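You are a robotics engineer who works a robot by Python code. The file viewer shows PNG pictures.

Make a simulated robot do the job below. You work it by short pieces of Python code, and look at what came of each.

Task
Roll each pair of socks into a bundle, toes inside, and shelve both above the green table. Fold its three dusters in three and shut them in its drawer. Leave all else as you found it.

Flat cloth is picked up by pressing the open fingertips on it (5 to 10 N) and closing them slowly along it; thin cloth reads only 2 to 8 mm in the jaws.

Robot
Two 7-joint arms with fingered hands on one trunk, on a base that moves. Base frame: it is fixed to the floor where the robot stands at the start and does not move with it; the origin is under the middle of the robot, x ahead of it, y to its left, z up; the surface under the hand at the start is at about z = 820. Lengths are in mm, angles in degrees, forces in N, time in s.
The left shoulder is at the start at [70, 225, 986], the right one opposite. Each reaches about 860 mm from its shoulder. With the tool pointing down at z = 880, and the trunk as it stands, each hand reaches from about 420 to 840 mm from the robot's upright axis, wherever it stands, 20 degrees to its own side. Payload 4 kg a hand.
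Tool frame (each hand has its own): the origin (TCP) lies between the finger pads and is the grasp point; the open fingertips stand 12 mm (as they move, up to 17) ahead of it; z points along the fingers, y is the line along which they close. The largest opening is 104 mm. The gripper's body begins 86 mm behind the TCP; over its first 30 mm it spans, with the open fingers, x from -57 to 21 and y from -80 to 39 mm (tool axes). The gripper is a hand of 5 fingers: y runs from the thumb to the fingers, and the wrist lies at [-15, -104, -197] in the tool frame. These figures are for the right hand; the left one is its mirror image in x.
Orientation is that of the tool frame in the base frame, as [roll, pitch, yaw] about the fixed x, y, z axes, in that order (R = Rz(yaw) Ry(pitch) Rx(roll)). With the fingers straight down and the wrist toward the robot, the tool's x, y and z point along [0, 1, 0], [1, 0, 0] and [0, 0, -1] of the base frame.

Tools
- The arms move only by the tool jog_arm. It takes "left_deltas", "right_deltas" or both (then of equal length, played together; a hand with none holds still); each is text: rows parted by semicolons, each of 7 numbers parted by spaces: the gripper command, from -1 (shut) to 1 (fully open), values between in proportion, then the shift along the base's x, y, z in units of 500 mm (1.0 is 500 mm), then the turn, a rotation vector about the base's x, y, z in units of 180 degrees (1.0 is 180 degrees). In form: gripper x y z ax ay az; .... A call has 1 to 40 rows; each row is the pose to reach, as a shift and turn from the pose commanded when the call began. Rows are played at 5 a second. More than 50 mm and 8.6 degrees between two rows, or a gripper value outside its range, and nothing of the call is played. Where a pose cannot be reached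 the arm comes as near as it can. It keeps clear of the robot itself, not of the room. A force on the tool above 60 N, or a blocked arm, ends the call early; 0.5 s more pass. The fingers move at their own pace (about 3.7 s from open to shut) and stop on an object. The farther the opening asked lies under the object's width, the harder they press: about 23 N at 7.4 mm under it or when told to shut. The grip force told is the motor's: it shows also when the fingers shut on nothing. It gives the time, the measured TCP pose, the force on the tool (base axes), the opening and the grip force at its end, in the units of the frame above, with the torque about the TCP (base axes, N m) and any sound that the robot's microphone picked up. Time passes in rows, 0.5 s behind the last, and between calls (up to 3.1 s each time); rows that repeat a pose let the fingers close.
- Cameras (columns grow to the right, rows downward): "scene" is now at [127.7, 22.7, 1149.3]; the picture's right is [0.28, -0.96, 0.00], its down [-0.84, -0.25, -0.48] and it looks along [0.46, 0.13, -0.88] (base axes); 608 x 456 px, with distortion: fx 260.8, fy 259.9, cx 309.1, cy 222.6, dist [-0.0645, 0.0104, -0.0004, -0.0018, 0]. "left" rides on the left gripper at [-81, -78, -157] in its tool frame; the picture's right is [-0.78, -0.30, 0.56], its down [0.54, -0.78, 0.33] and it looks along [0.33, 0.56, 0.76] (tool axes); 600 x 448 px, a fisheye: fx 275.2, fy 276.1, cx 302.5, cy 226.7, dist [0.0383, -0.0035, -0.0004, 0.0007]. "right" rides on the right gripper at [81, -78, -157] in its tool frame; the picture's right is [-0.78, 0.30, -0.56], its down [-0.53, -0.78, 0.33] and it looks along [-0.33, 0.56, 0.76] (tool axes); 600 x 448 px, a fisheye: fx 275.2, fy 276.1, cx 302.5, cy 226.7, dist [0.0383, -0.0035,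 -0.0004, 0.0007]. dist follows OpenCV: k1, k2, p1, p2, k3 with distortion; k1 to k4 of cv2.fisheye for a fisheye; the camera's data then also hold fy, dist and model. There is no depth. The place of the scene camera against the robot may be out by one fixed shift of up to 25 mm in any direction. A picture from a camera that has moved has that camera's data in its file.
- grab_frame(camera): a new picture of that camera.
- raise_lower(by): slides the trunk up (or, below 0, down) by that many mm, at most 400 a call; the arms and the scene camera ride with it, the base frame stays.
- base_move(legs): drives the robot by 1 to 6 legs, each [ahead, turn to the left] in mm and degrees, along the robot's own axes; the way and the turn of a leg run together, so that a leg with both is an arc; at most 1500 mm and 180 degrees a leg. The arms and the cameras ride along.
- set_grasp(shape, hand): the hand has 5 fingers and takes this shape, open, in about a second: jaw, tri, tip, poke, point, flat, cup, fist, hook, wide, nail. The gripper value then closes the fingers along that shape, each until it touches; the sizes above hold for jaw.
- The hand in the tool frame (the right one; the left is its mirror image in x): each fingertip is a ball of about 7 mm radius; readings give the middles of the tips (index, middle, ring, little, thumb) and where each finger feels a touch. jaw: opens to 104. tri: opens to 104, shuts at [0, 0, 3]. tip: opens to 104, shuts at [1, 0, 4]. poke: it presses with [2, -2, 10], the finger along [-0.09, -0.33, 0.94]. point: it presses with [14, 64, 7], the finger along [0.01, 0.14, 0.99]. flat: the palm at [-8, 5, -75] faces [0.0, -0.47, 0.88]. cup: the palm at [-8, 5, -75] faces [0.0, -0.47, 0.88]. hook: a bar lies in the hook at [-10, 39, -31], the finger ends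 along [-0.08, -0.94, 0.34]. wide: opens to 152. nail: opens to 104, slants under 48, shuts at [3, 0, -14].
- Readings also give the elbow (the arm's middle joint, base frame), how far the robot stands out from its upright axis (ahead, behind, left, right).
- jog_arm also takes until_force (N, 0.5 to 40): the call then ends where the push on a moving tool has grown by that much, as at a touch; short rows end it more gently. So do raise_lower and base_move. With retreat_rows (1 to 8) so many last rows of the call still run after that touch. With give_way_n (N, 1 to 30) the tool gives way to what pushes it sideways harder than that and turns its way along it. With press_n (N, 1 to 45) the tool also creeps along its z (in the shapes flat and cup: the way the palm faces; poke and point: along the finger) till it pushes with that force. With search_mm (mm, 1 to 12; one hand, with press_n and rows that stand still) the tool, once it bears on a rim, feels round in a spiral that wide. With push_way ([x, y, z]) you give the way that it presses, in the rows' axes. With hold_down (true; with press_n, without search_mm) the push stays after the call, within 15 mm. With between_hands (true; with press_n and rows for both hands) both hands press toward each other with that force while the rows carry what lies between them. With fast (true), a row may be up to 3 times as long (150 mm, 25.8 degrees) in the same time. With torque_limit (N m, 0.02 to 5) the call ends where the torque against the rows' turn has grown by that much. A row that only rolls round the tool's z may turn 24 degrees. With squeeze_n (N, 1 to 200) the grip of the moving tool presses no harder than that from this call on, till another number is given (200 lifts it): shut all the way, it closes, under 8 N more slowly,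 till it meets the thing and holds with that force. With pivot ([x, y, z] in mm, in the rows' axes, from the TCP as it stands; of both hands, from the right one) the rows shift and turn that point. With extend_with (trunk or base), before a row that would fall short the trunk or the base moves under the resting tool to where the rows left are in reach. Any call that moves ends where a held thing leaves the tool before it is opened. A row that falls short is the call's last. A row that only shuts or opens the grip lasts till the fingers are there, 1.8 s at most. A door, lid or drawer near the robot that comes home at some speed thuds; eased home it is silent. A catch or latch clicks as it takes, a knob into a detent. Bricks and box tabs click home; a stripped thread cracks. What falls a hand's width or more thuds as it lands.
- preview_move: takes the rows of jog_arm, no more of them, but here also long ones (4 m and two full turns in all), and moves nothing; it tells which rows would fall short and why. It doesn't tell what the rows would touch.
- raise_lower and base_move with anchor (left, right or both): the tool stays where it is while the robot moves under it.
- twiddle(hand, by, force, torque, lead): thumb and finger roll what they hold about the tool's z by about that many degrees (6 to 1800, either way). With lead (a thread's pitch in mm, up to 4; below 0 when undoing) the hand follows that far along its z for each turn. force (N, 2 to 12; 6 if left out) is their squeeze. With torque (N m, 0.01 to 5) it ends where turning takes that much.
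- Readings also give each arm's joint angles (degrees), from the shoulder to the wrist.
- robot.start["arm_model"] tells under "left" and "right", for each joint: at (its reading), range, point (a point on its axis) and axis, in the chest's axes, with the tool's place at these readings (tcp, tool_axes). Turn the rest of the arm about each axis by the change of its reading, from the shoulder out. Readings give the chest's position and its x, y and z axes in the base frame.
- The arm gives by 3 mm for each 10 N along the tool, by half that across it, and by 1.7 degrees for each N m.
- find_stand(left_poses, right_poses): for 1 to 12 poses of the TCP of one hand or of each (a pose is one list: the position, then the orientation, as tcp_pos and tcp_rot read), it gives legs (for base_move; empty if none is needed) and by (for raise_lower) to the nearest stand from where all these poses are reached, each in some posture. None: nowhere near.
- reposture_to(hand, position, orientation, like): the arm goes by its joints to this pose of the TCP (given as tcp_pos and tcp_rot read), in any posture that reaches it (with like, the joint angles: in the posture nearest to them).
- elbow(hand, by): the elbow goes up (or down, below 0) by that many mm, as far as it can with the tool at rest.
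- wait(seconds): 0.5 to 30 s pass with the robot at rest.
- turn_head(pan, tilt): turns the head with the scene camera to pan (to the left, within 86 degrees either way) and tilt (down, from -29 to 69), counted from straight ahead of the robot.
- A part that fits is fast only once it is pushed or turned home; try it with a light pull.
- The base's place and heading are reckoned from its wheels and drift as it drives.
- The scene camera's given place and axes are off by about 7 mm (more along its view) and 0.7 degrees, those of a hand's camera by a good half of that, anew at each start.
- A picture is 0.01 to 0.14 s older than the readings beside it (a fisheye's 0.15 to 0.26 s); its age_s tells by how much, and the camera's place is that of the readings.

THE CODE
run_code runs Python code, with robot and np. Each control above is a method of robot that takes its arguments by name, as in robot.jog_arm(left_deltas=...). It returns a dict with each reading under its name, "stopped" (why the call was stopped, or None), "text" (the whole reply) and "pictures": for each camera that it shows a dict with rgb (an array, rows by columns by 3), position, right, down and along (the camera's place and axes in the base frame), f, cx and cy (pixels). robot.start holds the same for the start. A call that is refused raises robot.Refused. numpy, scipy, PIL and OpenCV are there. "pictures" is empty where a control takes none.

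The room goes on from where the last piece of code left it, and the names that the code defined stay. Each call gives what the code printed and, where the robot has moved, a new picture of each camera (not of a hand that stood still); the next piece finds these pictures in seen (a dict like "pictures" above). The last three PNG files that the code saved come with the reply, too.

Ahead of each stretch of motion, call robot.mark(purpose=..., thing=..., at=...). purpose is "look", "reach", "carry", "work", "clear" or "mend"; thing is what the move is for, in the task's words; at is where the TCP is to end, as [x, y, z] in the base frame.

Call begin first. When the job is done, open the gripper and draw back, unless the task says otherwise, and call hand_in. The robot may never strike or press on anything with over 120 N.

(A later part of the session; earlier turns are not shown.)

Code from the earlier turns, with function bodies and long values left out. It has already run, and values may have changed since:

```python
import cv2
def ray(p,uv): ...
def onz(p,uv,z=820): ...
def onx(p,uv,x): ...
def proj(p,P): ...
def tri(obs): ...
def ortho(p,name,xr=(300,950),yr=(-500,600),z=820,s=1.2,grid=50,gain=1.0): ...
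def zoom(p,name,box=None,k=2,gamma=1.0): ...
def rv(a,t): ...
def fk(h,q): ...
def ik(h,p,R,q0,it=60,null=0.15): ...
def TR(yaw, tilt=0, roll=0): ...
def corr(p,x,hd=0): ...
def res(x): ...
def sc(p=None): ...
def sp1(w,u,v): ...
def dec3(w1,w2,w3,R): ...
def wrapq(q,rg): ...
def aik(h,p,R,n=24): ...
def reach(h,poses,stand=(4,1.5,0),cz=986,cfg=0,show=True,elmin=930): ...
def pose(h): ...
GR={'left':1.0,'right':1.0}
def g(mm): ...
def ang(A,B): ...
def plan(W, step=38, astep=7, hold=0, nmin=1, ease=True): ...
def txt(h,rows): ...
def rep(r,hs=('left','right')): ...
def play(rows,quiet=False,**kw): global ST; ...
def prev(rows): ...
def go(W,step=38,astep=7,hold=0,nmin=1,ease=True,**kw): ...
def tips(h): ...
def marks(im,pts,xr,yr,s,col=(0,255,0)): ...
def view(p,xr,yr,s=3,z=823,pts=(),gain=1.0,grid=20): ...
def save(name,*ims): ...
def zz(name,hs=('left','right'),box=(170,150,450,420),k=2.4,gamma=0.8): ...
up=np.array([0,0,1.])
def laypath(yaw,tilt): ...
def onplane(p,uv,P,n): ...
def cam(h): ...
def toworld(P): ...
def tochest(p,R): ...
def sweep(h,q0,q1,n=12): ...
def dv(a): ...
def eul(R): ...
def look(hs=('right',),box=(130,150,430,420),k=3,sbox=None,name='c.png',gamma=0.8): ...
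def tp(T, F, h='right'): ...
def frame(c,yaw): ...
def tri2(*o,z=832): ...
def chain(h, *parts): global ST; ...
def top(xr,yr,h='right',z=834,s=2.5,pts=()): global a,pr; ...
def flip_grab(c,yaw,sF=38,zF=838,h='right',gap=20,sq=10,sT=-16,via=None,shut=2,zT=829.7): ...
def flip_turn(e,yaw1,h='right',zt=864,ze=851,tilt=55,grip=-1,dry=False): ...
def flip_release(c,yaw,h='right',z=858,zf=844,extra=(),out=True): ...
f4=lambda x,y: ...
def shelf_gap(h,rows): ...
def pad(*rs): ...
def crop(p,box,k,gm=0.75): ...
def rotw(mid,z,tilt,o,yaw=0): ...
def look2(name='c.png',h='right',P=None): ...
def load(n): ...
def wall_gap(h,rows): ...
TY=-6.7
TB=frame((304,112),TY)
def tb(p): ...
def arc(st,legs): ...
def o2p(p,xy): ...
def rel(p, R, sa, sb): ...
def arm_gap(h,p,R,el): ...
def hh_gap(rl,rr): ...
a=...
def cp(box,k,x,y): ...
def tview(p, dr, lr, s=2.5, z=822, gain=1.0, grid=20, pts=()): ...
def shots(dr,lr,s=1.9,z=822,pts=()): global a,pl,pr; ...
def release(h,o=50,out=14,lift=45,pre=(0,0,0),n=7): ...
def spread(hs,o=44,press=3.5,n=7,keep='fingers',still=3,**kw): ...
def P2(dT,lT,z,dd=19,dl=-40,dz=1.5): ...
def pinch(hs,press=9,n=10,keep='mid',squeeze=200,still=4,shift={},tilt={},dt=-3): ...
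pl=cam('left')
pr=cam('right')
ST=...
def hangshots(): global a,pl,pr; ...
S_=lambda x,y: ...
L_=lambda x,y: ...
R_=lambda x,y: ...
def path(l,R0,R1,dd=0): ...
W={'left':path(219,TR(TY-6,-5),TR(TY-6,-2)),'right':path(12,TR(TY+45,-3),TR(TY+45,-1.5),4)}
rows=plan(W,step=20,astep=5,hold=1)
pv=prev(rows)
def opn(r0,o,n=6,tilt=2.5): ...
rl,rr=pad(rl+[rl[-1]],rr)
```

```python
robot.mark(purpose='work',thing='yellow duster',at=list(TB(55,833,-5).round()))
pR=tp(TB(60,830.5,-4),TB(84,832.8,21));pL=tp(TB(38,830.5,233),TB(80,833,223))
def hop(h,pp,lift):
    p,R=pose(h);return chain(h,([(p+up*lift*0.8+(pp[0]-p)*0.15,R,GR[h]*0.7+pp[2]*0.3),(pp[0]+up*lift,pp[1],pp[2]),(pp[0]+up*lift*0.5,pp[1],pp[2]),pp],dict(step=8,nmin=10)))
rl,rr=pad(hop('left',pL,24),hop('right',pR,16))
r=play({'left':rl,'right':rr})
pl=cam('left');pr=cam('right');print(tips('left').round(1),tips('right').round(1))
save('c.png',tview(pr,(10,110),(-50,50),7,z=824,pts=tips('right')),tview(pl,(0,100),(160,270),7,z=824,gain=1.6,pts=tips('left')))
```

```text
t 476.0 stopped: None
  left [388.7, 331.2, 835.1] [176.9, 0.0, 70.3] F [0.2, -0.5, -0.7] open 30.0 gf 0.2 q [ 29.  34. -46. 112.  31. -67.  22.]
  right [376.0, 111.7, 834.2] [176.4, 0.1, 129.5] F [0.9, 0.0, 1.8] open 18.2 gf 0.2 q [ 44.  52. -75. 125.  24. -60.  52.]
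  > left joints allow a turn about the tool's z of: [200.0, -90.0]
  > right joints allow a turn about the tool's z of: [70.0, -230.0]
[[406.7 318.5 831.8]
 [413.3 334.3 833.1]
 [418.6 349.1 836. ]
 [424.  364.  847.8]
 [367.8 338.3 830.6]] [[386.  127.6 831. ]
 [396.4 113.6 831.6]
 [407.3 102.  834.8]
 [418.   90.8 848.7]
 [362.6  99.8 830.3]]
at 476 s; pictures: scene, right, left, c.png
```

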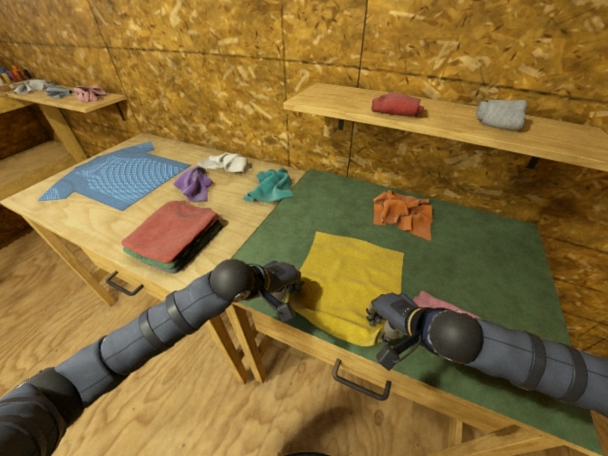

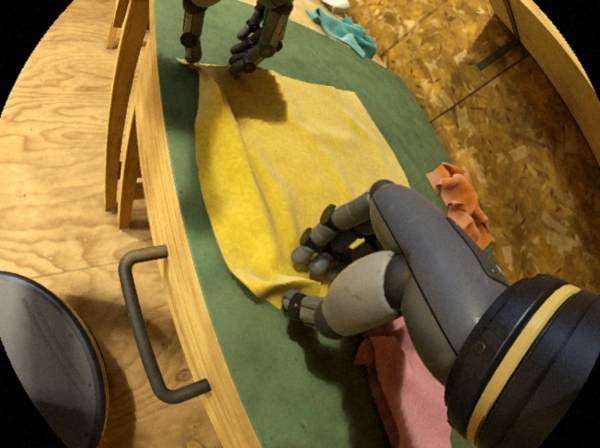

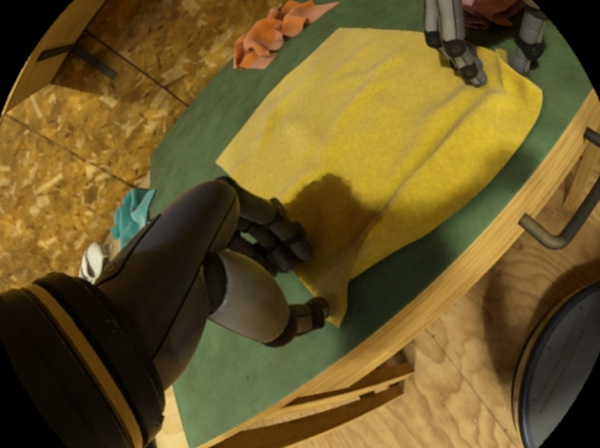

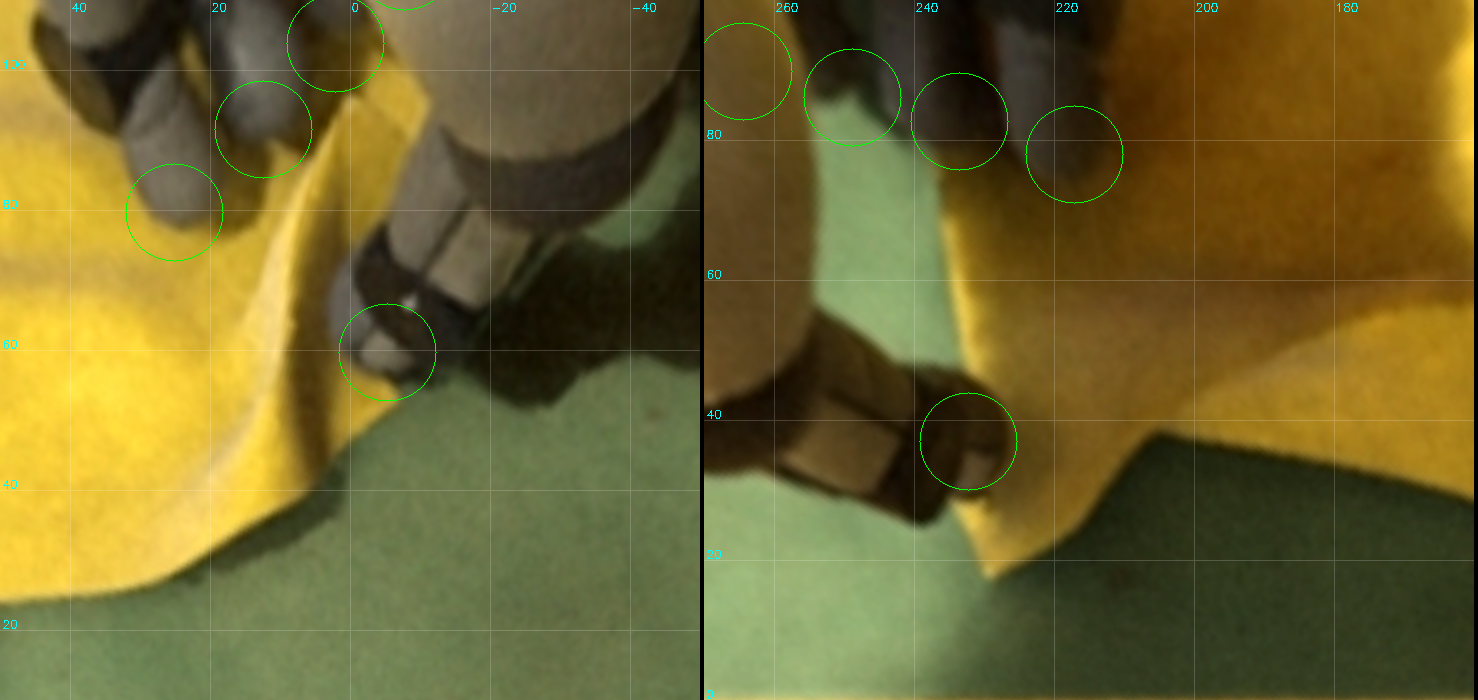

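```python
def spr(h,do,t0,t1,n=7,still=3):
    p,R=pose(h);d=-R[:,1].copy();d[2]=0;d/=np.linalg.norm(d);o0=ST[h+'_opening'];p=p-up*1
    X=lambda t: rv(R[:,0],np.radians(t))@R
    return [(p,X(t0),GR[h])]*still+[(p+d*do/2*(i+1)/n,X(t0+(t1-t0)*(i+1)/n),g(o0+do*(i+1)/n)) for i in range(n)]
rl=spr('left',6,1.2,1.4);rr=spr('right',38,0.5,2.2);rl,rr=pad(rl+[rl[-1]],rr)
r=play({'left':rl,'right':rr},press_n=8);print(tips('left').round(1),tips('right').round(1))
robot.mark(purpose='clear',thing='yellow duster',at=list((pose('right')[0]+up*50).round()))
r=go({h:[(pose(h)[0]+up*15,None,GR[h]-0.06),(pose(h)[0]+up*50+dv(TY)*5,None,GR[h]-0.06)] for h in ('left','right')},step=20)
shots((0,360),(-60,290),s=1.7)
save('b.png',crop(pl,(220,40,580,400),2.4),crop(pr,(130,20,420,400),2.3))
```

```text
t 478.7 stopped: None
  left [388.3, 331.1, 833.4] [177.8, 0.2, 70.3] F [1.7, 1.4, 8.8] open 35.7 gf 0.0 q [ 29.  34. -47. 112.  32. -68.  21.]
  right [362.4, 101.6, 832.3] [178.4, -0.1, 129.8] F [1.5, 1.8, 9.2] open 62.7 gf 0.0 q [ 44.  54. -75. 127.  26. -60.  52.]
  > left_touch: [-, -, -, -, [-3.7, -30.4, 12.1]]
  > right_touch: [-, -, -, -, [3.1, -49.2, 11.4]]
  > left joints allow a turn about the tool's z of: [200.0, -90.0]
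  > right joints allow a turn about the tool's z of: [60.0, -230.0]
[[410.  316.9 830.5]
 [415.6 333.4 830.8]
 [421.2 348.4 834.3]
 [427.3 362.7 845.6]
 [363.1 340.  829.9]] [[385.6 129.  829. ]
 [396.  115.3 828.8]
 [407.2 103.  832.3]
 [417.7  93.2 845.6]
 [329.   73.9 828. ]]
t 480.5 stopped: None
  left [391.7, 331.2, 877.0] [178.2, 0.2, 70.3] F [-0.2, 1.8, -2.3] open 33.1 gf 0.2 q [ 34.  33. -45. 115.  35. -75.  22.]
  right [366.5, 99.5, 878.0] [178.5, 0.0, 129.7] F [-0.5, 0.2, -1.3] open 50.5 gf 0.0 q [ 49.  55. -72. 131.  33. -66.  50.]
  > left joints allow a turn about the tool's z of: [200.0, -70.0]
  > right joints allow a turn about the tool's z of: [60.0, -230.0]
at 481 s; pictures: scene, right, left, a.png, c.png, b.png
```

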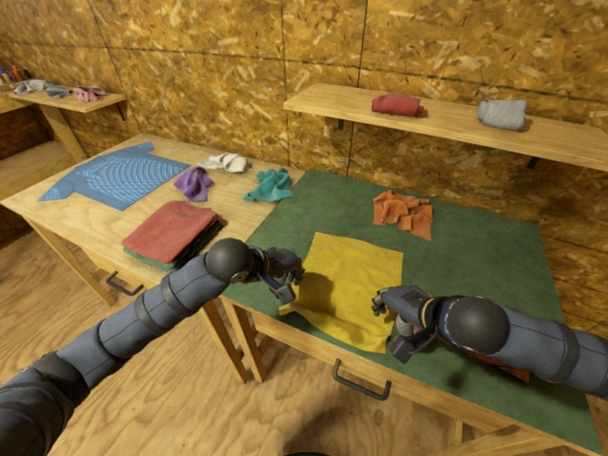

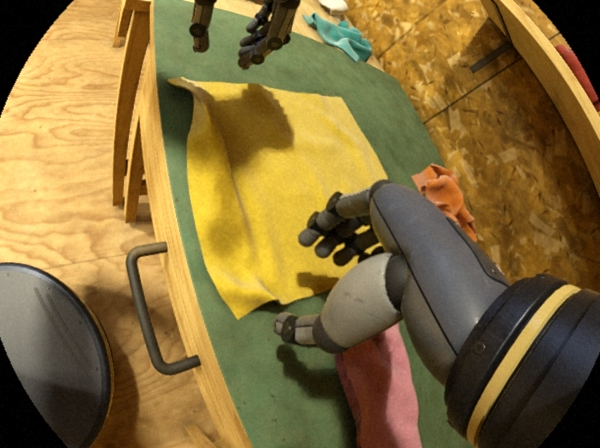

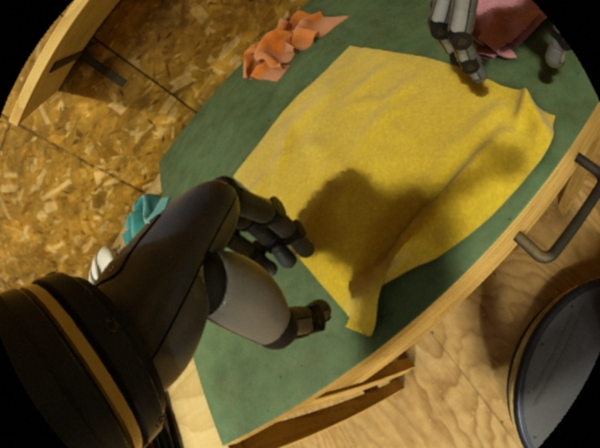

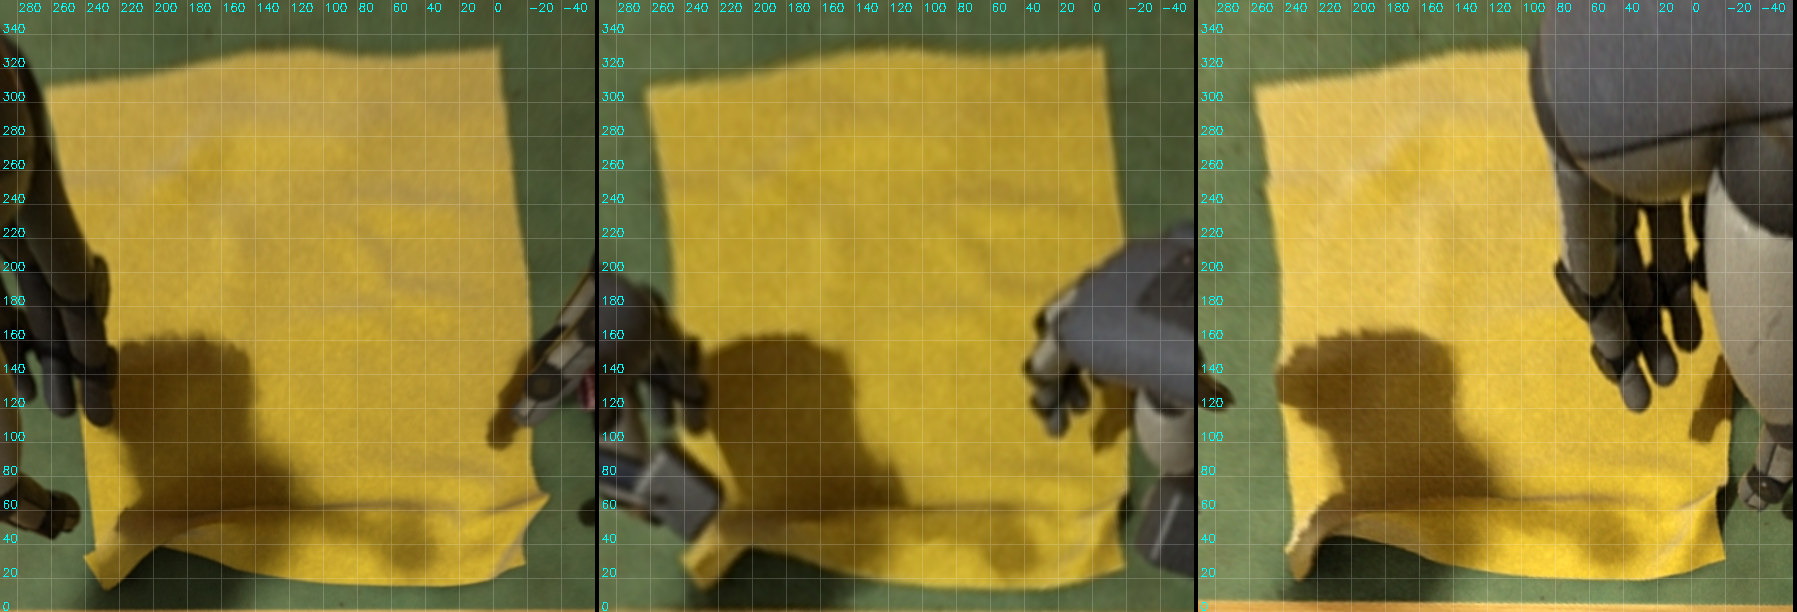

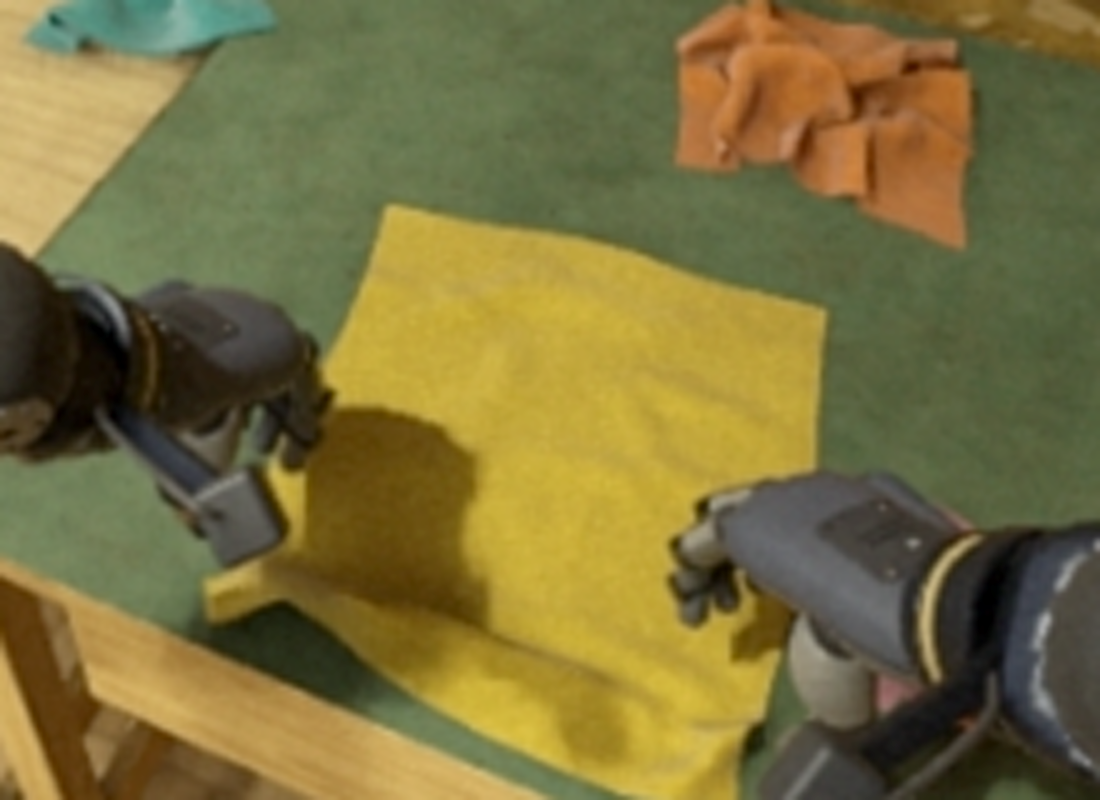

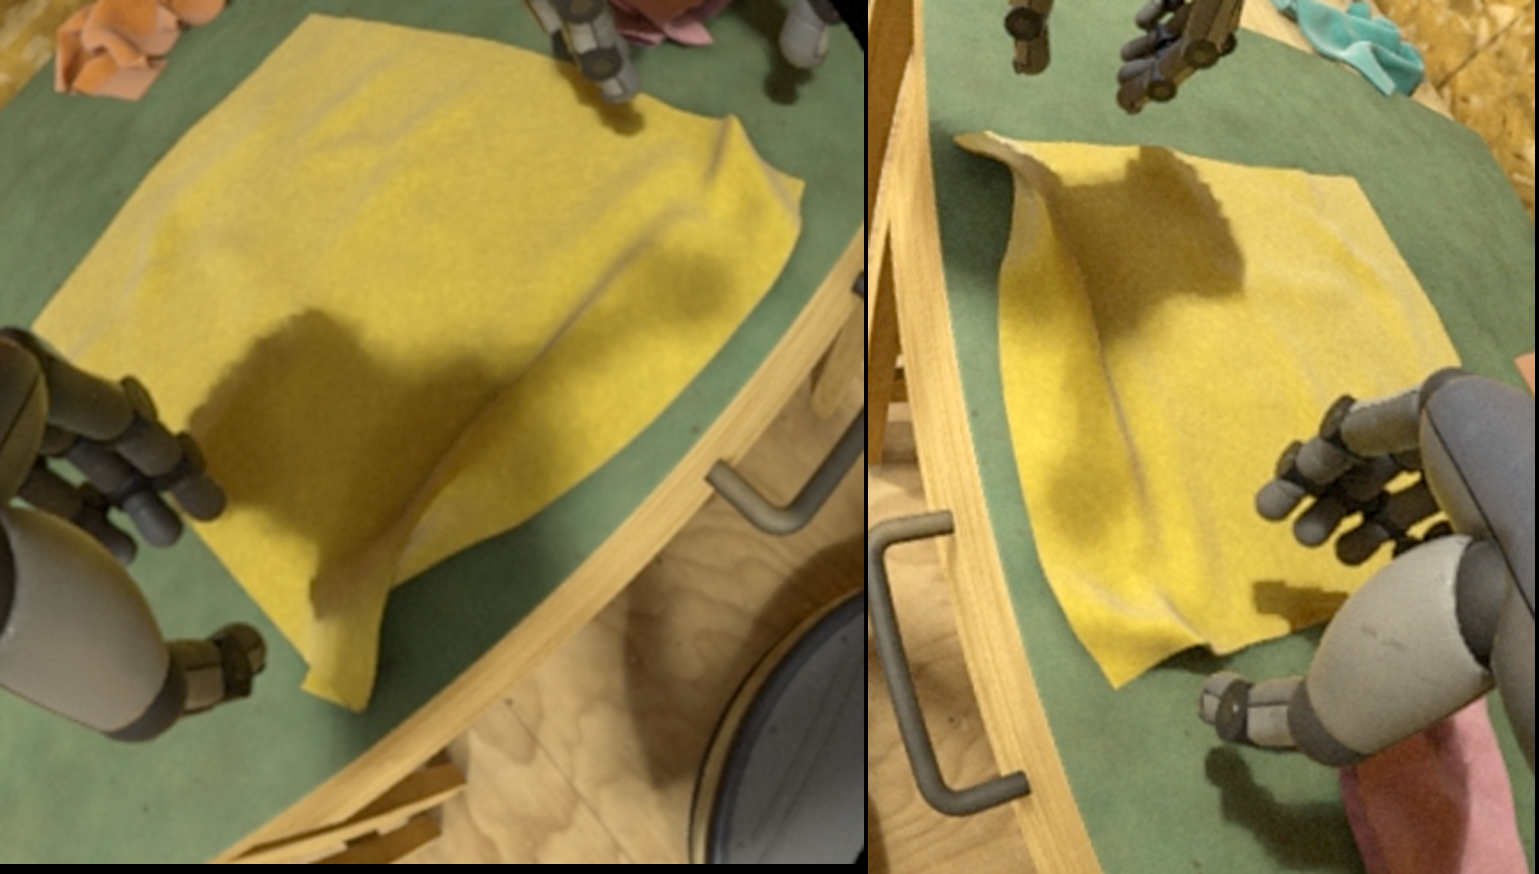

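```python
save('a.png',crop(pr,(100,220,220,390),5),crop(pl,(490,130,600,290),5),crop(a,(320,345,405,410),8))
```

```text
at 481 s; pictures: a.png
```

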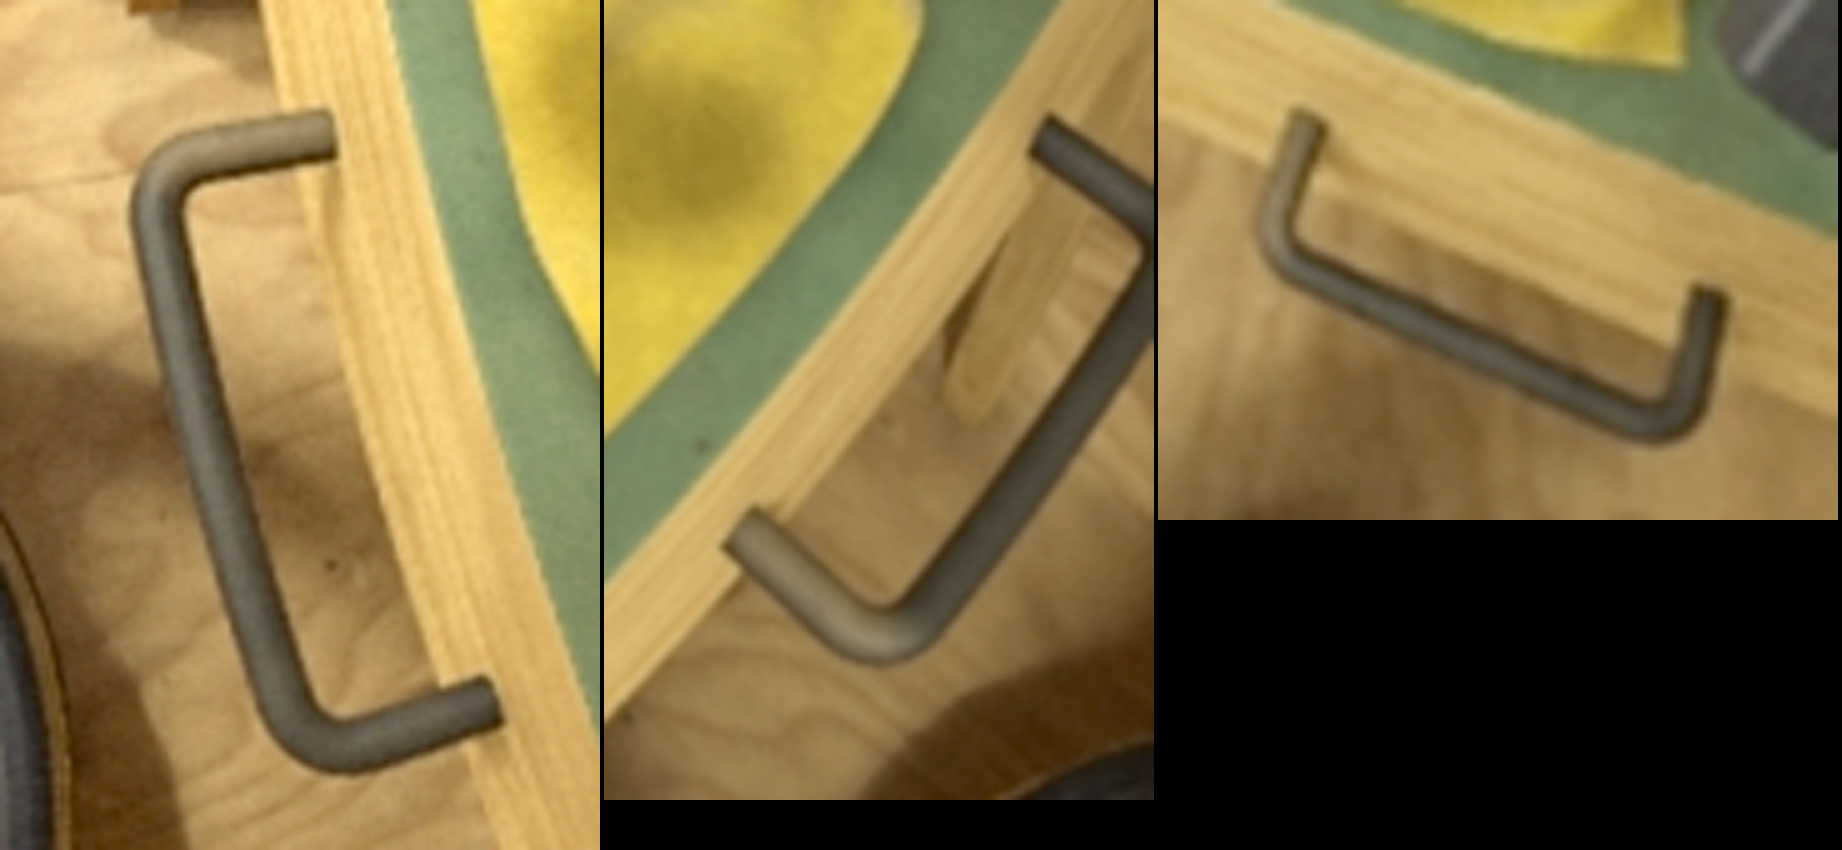

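```python
R_=lambda x,y:(pr,cp((100,220),5,x,y));L_=lambda x,y:(pl,cp((490,130),5,x-604,y));S_=lambda x,y:(a,cp((320,345),8,x-1158,y))
for nm,o in [('rootL',[R_(333,135),L_(740,527),S_(1311,118)]),('rootR',[R_(494,698),L_(1040,135),S_(1711,292)]),('cornL',[R_(168,174),L_(882,634),S_(1283,250)]),('cornR',[R_(318,740),S_(1668,416)])]:
    X,e=tri(o);print(nm,X.round(),tb(X),e,'| hands only',(tri(o[:2])[0][2].round(),tb(tri(o[:2])[0])))
def stand(d,l,hd=0): p=TB(d,0,l);return np.array([p[0],p[1],TY+hd])
for cz in (1200,1130):
  for sd,sl in ((-560,-22),(-600,-22),(-600,-60)):
    st=stand(sd,sl)
    print(cz,sd,sl,'handle',[[reach('left',[(TB(-45-T,762,12),TR(TY,t))],st,cz,show=False,elmin=780)[0] for T in (0,130,260)] for t in (-30,-45,-60)],
      'crease',reach('right',[(TB(125,833,0),TR(TY+5))],st,cz,show=False),reach('left',[(TB(105,833,225),TR(TY+5))],st,cz,show=False),
      'in',[reach('left',[(TB(d,750,115),TR(TY))],st,cz,show=False,elmin=800)[0] for d in (-250,-140,-30)],reach('left',[(TB(-250,950,115),TR(TY))],st,cz,show=False))
```

```text
rootL [316. 181. 746.] [ 4.3 69.7] [3.1, 1.4, 2.0] | hands only (np.float64(748.0), array([ 4.9, 69.4]))
rootR [302.  62. 746.] [  3.9 -50.3] [2.6, 0.9, 1.8] | hands only (np.float64(748.0), array([  4.4, -49.7]))
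cornL [280. 182. 746.] [-32.3  66.2] [3.8, 0.9, 3.1] | hands only (np.float64(751.0), array([-31. ,  66.9]))
cornR [270.  67. 730.] [-29.  -48.5] [0.3, 0.3] | hands only (np.float64(730.0), array([-29. , -48.5]))
1200 -560 -22 handle [[44, 31, 26], [45, 40, 37], [40, 40, 36]] crease [27] [58] in [12, 26, 45] [-99]
1200 -600 -22 handle [[45, 34, 26], [43, 42, 37], [40, 42, 40]] crease [18] [57] in [16, 32, 53] [-99]
1200 -600 -60 handle [[48, 31, 23], [48, 39, 33], [43, 44, 39]] crease [7] [60] in [15, 31, 52] [-99]
1130 -560 -22 handle [[34, 19, 13], [39, 26, 23], [43, 37, 34]] crease [29] [53] in [1, 16, 36] [-99]
1130 -600 -22 handle [[40, 23, 14], [45, 29, 23], [44, 39, 34]] crease [23] [56] in [6, 23, 45] [-99]
1130 -600 -60 handle [[37, 19, 10], [41, 26, 19], [46, 36, 31]] crease [15] [58] in [4, 22, 44] [-99]
at 481 s; pictures: none, as the robot has not moved
```

```python
robot.mark(purpose='reach',thing='drawer',at=list(TB(-62,770,2).round()))
ST=robot.base_move(legs=[[0,-19],[-190,0]]);rep(ST);print(ST['robot x, y, heading'],tb(ST['robot x, y, heading']),tb(pose('left')[0]),tb(pose('right')[0]))
RH=TR(TY,-50);bar=TB(-36,747,2)
rows=plan({'left':[(bar-RH[:,2]*85+up*15,TR(TY-5,-38),g(38)),(bar-RH[:,2]*36,RH,g(38))]},step=26,astep=7,hold=1)
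pv=prev(rows);print(hh_gap(rows['left'],[pose('right')+(0,)]*len(rows['left'])))
```

```text
t 483.7 stopped: None
  left [237.6, 187.5, 876.7] [178.2, 0.2, 51.1] F [0.6, 1.6, -2.5] open 33.1 gf 0.0 q [ 34.  33. -45. 115.  35. -75.  22.]
  right [138.4, -24.1, 876.9] [178.6, 0.0, 110.6] F [-0.5, 0.6, -0.2] open 50.5 gf 0.0 q [ 49.  55. -72. 131.  33. -65.  50.]
[-278.4, 159.6, -6.7] [-584.   -20.7] [-74.8  67.2] [-148.6 -154.5]
12 rows: every row is in reach
left fingertips at the last pose, as now bent (base frame): [[257.0, 113.0, 786.0], [260.0, 130.0, 787.0], [259.0, 148.0, 789.0], [252.0, 163.0, 798.0], [227.0, 123.0, 750.0]]
65
at 484 s; pictures: scene, right, left
```

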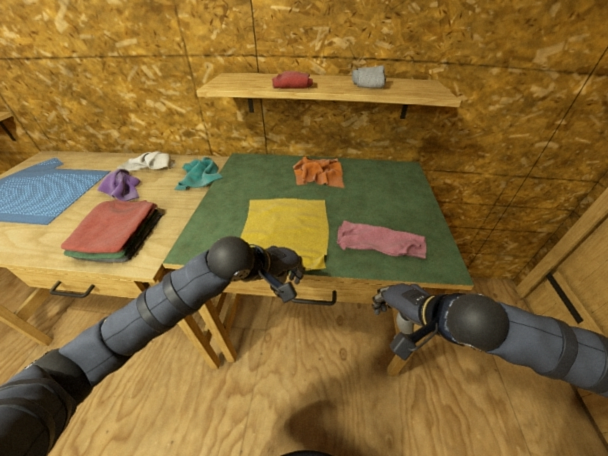

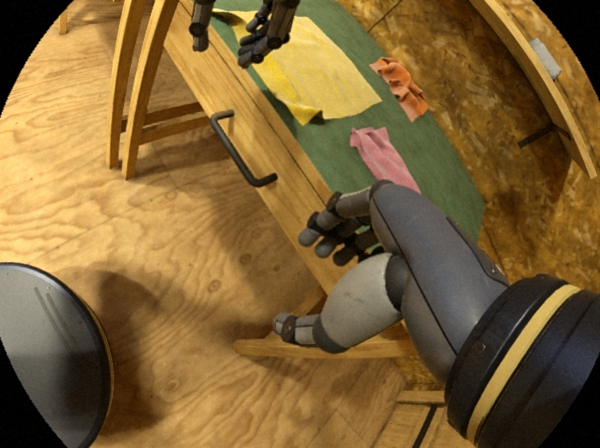

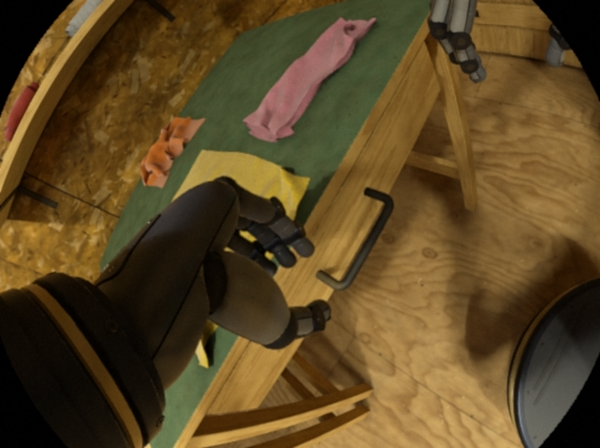

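```python
pl=cam('left');pr=cam('right')
for nm,o in [('rootL',[(pr,(233,113)),(pl,(319,273))]),('rootR',[(pr,(276,176)),(pl,(365,191))]),('cornL',[(pr,(213,119)),(pl,(342,286))]),('cornR',[(pr,(254,183)),(pl,(389,201))])]:
    X,e=tri(o);print(nm,X.round(),tb(X),e)
r=play(rows)
pl=cam('left');pr=cam('right')
def mk(p,pts,box,k):
    im=crop(p,box,k).copy()
    for q in pts:
        u,v=proj(p,q)[0];cv2.circle(im,(int((u+0.5-box[0])*k),int((v+0.5-box[1])*k)),5,(0,255,0),1)
    return im
B=[TB(-36,747,l) for l in (-40,-20,0,20,40,60)]
save('b.png',mk(pl,B,(180,120,450,380),3.2),mk(pr,B,(120,50,340,260),4))
```

```text
rootL [323. 182. 739.] [10.7 71.8] [2.8, 2.8]
rootR [309.  61. 740.] [ 11.  -49.6] [1.7, 1.7]
cornL [284. 184. 740.] [-28.7  69.2] [2.4, 2.4]
cornR [268.  70. 744.] [-31.2 -46.4] [0.2, 0.2]
t 486.4 stopped: None
  left [240.3, 121.2, 770.8] [130.2, 0.1, 83.2] F [1.4, -0.4, -1.7] open 38.0 gf 0.1 q [  3.  11. -52.  90. -82. -51.  97.]
  > left joints allow a turn about the tool's z of: [310.0, -50.0]
at 486 s; pictures: scene, left, b.png
```

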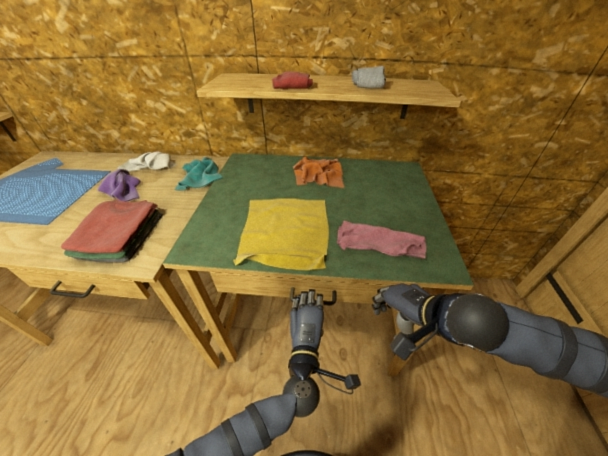

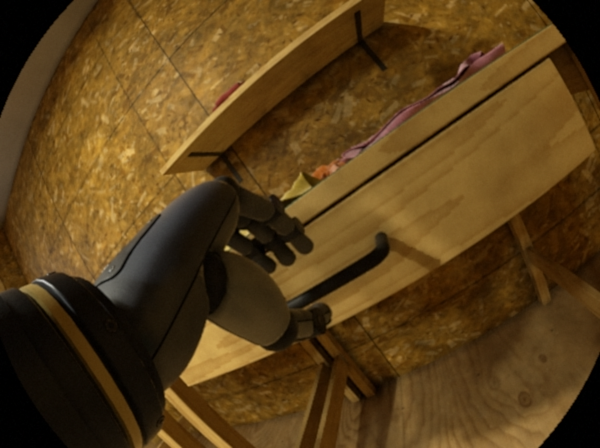

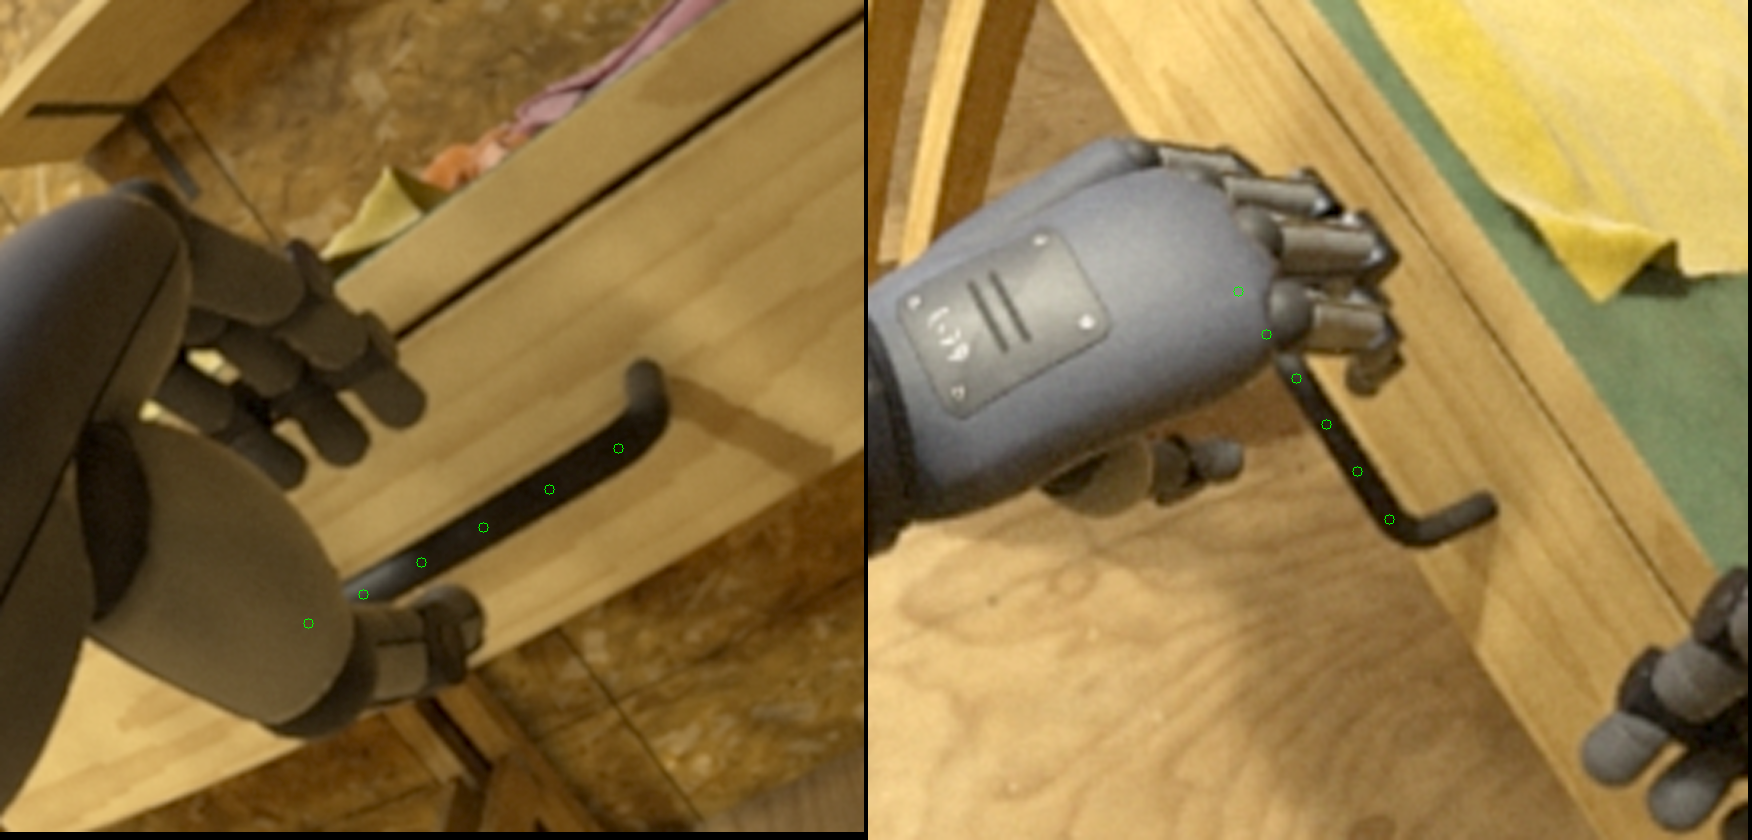

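```python
for uv in [(549,60),(594,150),(187,385)]:
    X=onplane(pl,uv,TB(6,0,0),dv(TY));X=np.array(X).reshape(-1);print(uv,tb(X),X[2].round())
bar=TB(-34.5,749,2);pg=bar+RH[:,2]*7
rl=chain('left',([(pg,RH,g(32))],dict(step=12,nmin=5)),([(None,None,-1)],dict(nmin=4,ease=False,hold=3)))
r=play({'left':rl},squeeze_n=200);print([l for l in r['text'].split('\n') if 'touch' in l or 'fingertips' in l])
p,R=pose('left')
pull=plan({'left':[(p-dv(TY)*262,R,-1)]},step=16);pv=prev(pull)
pl=cam('left');pr=cam('right')
save('b.png',crop(pl,(180,120,450,380),3.2),crop(pr,(120,50,340,260),4))
```

```text
(549, 60) [   6.  -284.8] 793.0
(594, 150) [   6.  -285.1] 695.0
(187, 385) [  6.  317.6] 693.0
t 491.1 stopped: None
  left [276.6, 118.0, 741.4] [129.8, -0.2, 83.2] F [2.6, 0.4, -4.6] open 5.3 gf 23.1 q [  9.   9. -52.  78. -85. -49. 105.]
  > left_mean force: [1.39, 0.66, -2.3]
  > left_touch: [[-4.9, 5.3, -3.2], [11.4, 4.3, -4.1], [27.6, 4.1, -4.7], [41.7, 5.3, -11.4], [-0.8, -4.2, -5.5]]
  > right_mean force: [0.28, 0.03, 0.12]
  > left joints allow a turn about the tool's z of: [140.0, -40.0]
['left_fingertips: [[-5.9, 4.8, 1.5], [10.9, 5.8, 1.8], [26.9, 7.7, -0.2], [41.8, 11.8, -11.5], [-1.2, -5.7, 1.2]]', 'left_touch: [[-4.9, 5.3, -3.2], [11.4, 4.3, -4.1], [27.6, 4.1, -4.7], [41.7, 5.3, -11.4], [-0.8, -4.2, -5.5]]', 'right_fingertips: [[6.1, 33.0, 3.6], [-10.1, 33.3, 4.0], [-27.5, 34.3, 0.9], [-41.9, 36.2, -12.3], [0.6, -33.7, 3.2]]']
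18 rows: every row is in reach
left fingertips at the last pose, as now bent (base frame): [[19.0, 142.0, 747.0], [21.0, 159.0, 747.0], [23.0, 175.0, 750.0], [18.0, 190.0, 761.0], [12.0, 148.0, 739.0]]
at 491 s; pictures: scene, left, b.png
```

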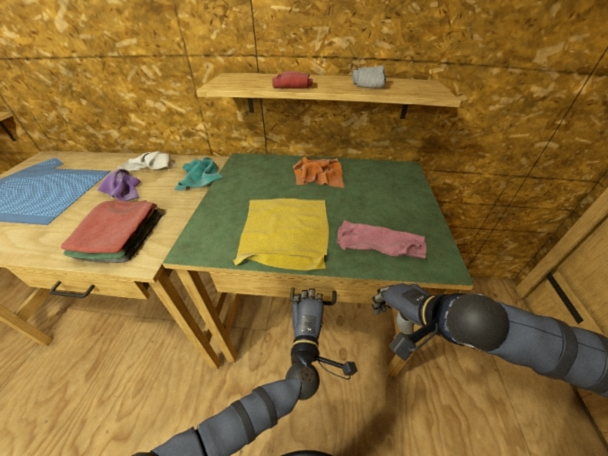

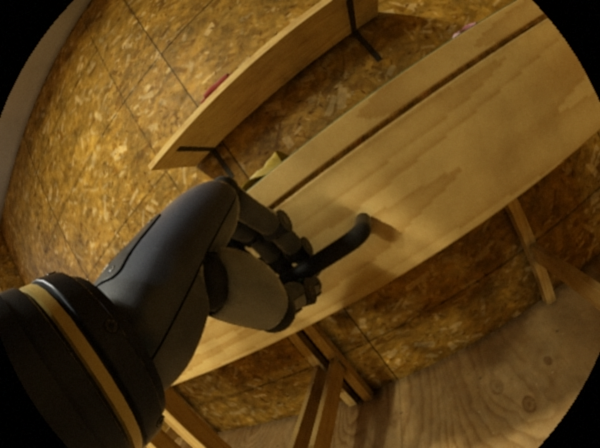

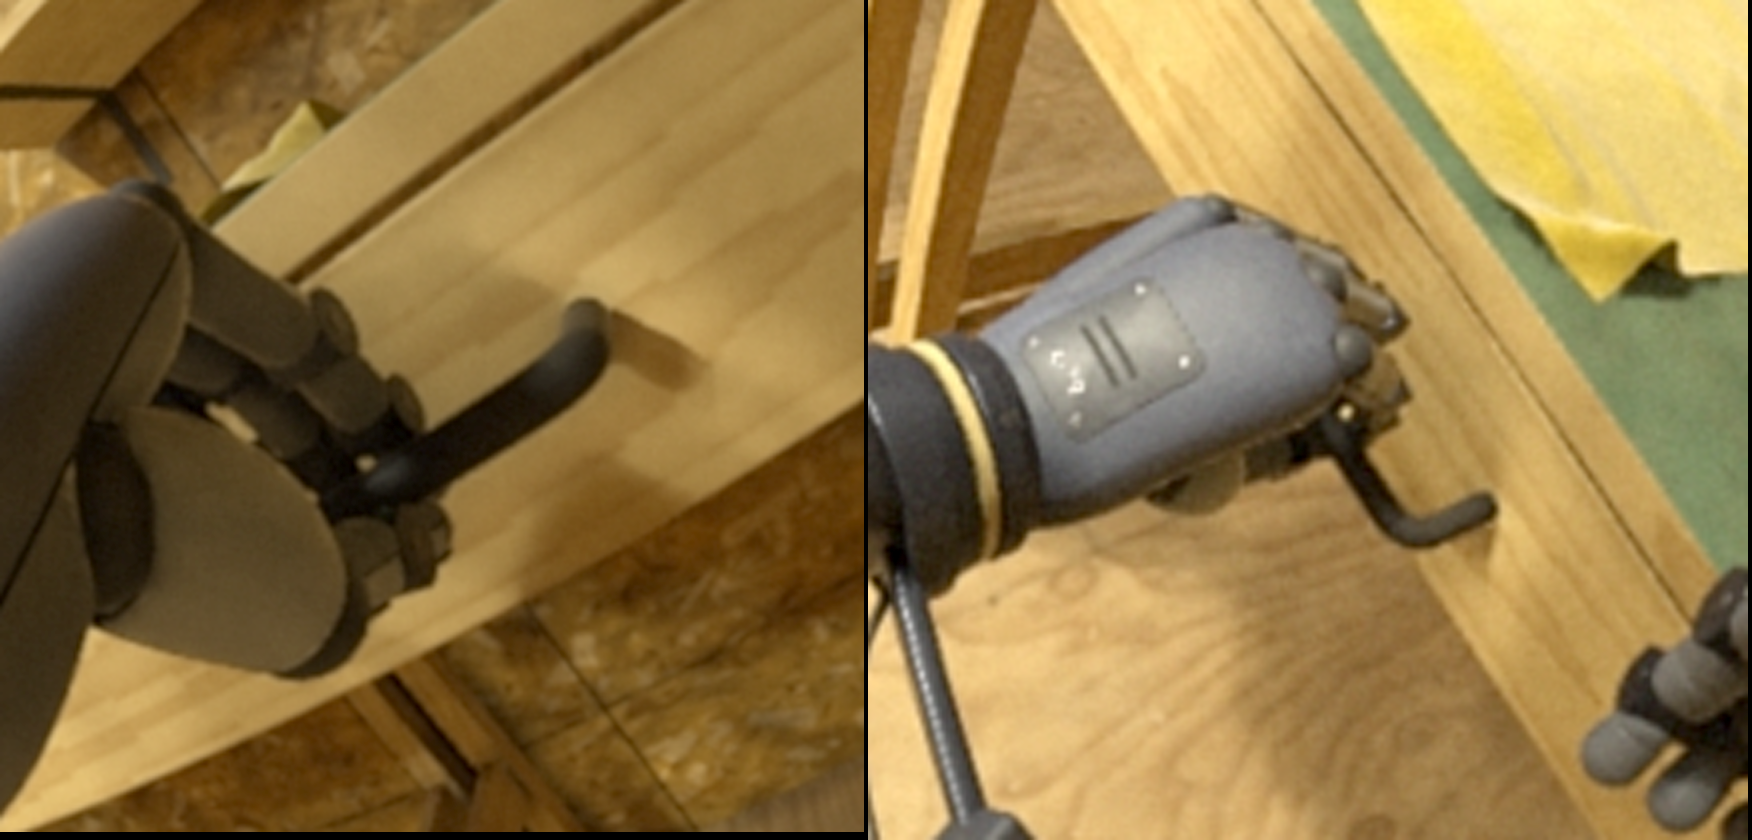

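```python
robot.mark(purpose='work',thing='drawer',at=list((p-dv(TY)*262).round()))
p,R=pose('left');PH0=p.copy();s=np.cumsum([3,5,8,11,14,16,16,16,16,16,16,13,10])
r=play({'left':[(p-dv(TY)*x,R,-1) for x in s]},give_way_n=8)
print(tb(pose('left')[0]),pose('left')[0]-PH0,[l for l in r['text'].split('\n') if 'touch' in l or 'sound' in l or 'heard' in l])
```

```text
t 494.2 stopped: None
  left [122.9, 136.3, 741.3] [129.7, -0.1, 83.2] F [11.4, -1.3, -6.3] open 4.6 gf 22.9 q [ -9.  15. -58.  94. -95. -60. 104.]
  > left_touch: [[-6.6, 5.5, -4.0], [11.0, 3.6, -2.8], [28.0, 4.4, -3.4], [41.9, 6.6, -10.8], [-1.3, -3.7, -4.8]]
  > left joints allow a turn about the tool's z of: [260.0, -60.0]
[-182.7    3. ] [-153.7   18.3   -0.1] ['left_touch: [[-6.6, 5.5, -4.0], [11.0, 3.6, -2.8], [28.0, 4.4, -3.4], [41.9, 6.6, -10.8], [-1.3, -3.7, -4.8]]']
at 494 s; pictures: scene, left
```

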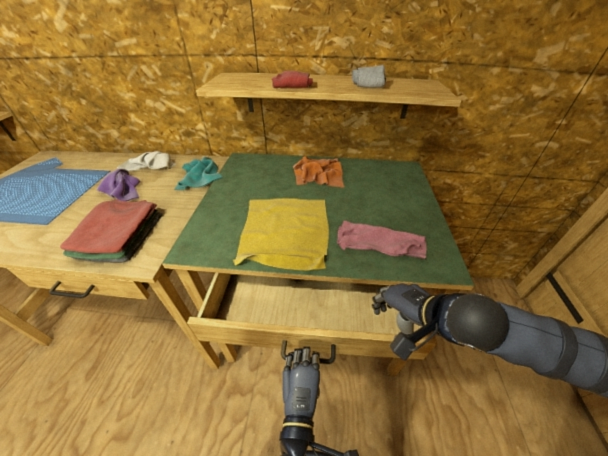

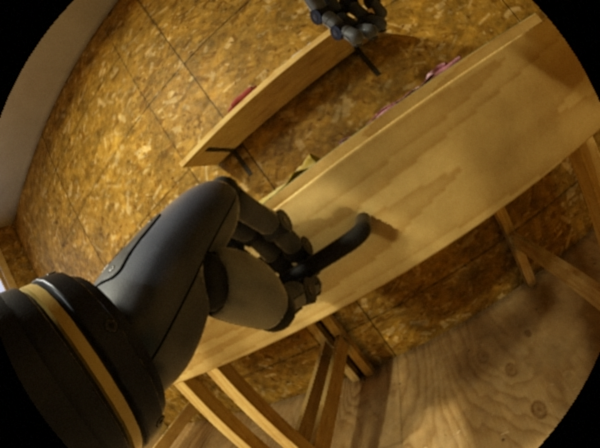

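```python
p,R=pose('left');s=np.cumsum([8]+[10]*9+[6])
r=play({'left':[(p-dv(TY)*x+up*1,R,-1) for x in s]},until_force=25)
print(tb(pose('left')[0]),tb(pose('left')[0])-tb(PH0))
a=sc();pr=cam('right');pl=cam('left')
zoom(a,'a.png',(150,230,490,420),4,0.85);zoom(pr,'b.png',None,2,0.85)
```

```text
t 498.9 stopped: None
  left [20.3, 148.4, 741.6] [129.7, -0.1, 83.3] F [8.3, -0.4, -10.7] open 4.6 gf 22.5 q [ -19.   18.  -64.   97. -104.  -69.  107.]
  > left_touch: [[-6.9, 5.9, -3.4], [10.3, 4.7, -3.2], [27.6, 5.3, -3.6], [42.6, 6.6, -9.7], [-1.1, -4.7, -4.8]]
  > left joints allow a turn about the tool's z of: [250.0, -80.0]
[-286.     3.1] [-258.1    0.3]
at 499 s; pictures: scene, left, a.png, b.png
```

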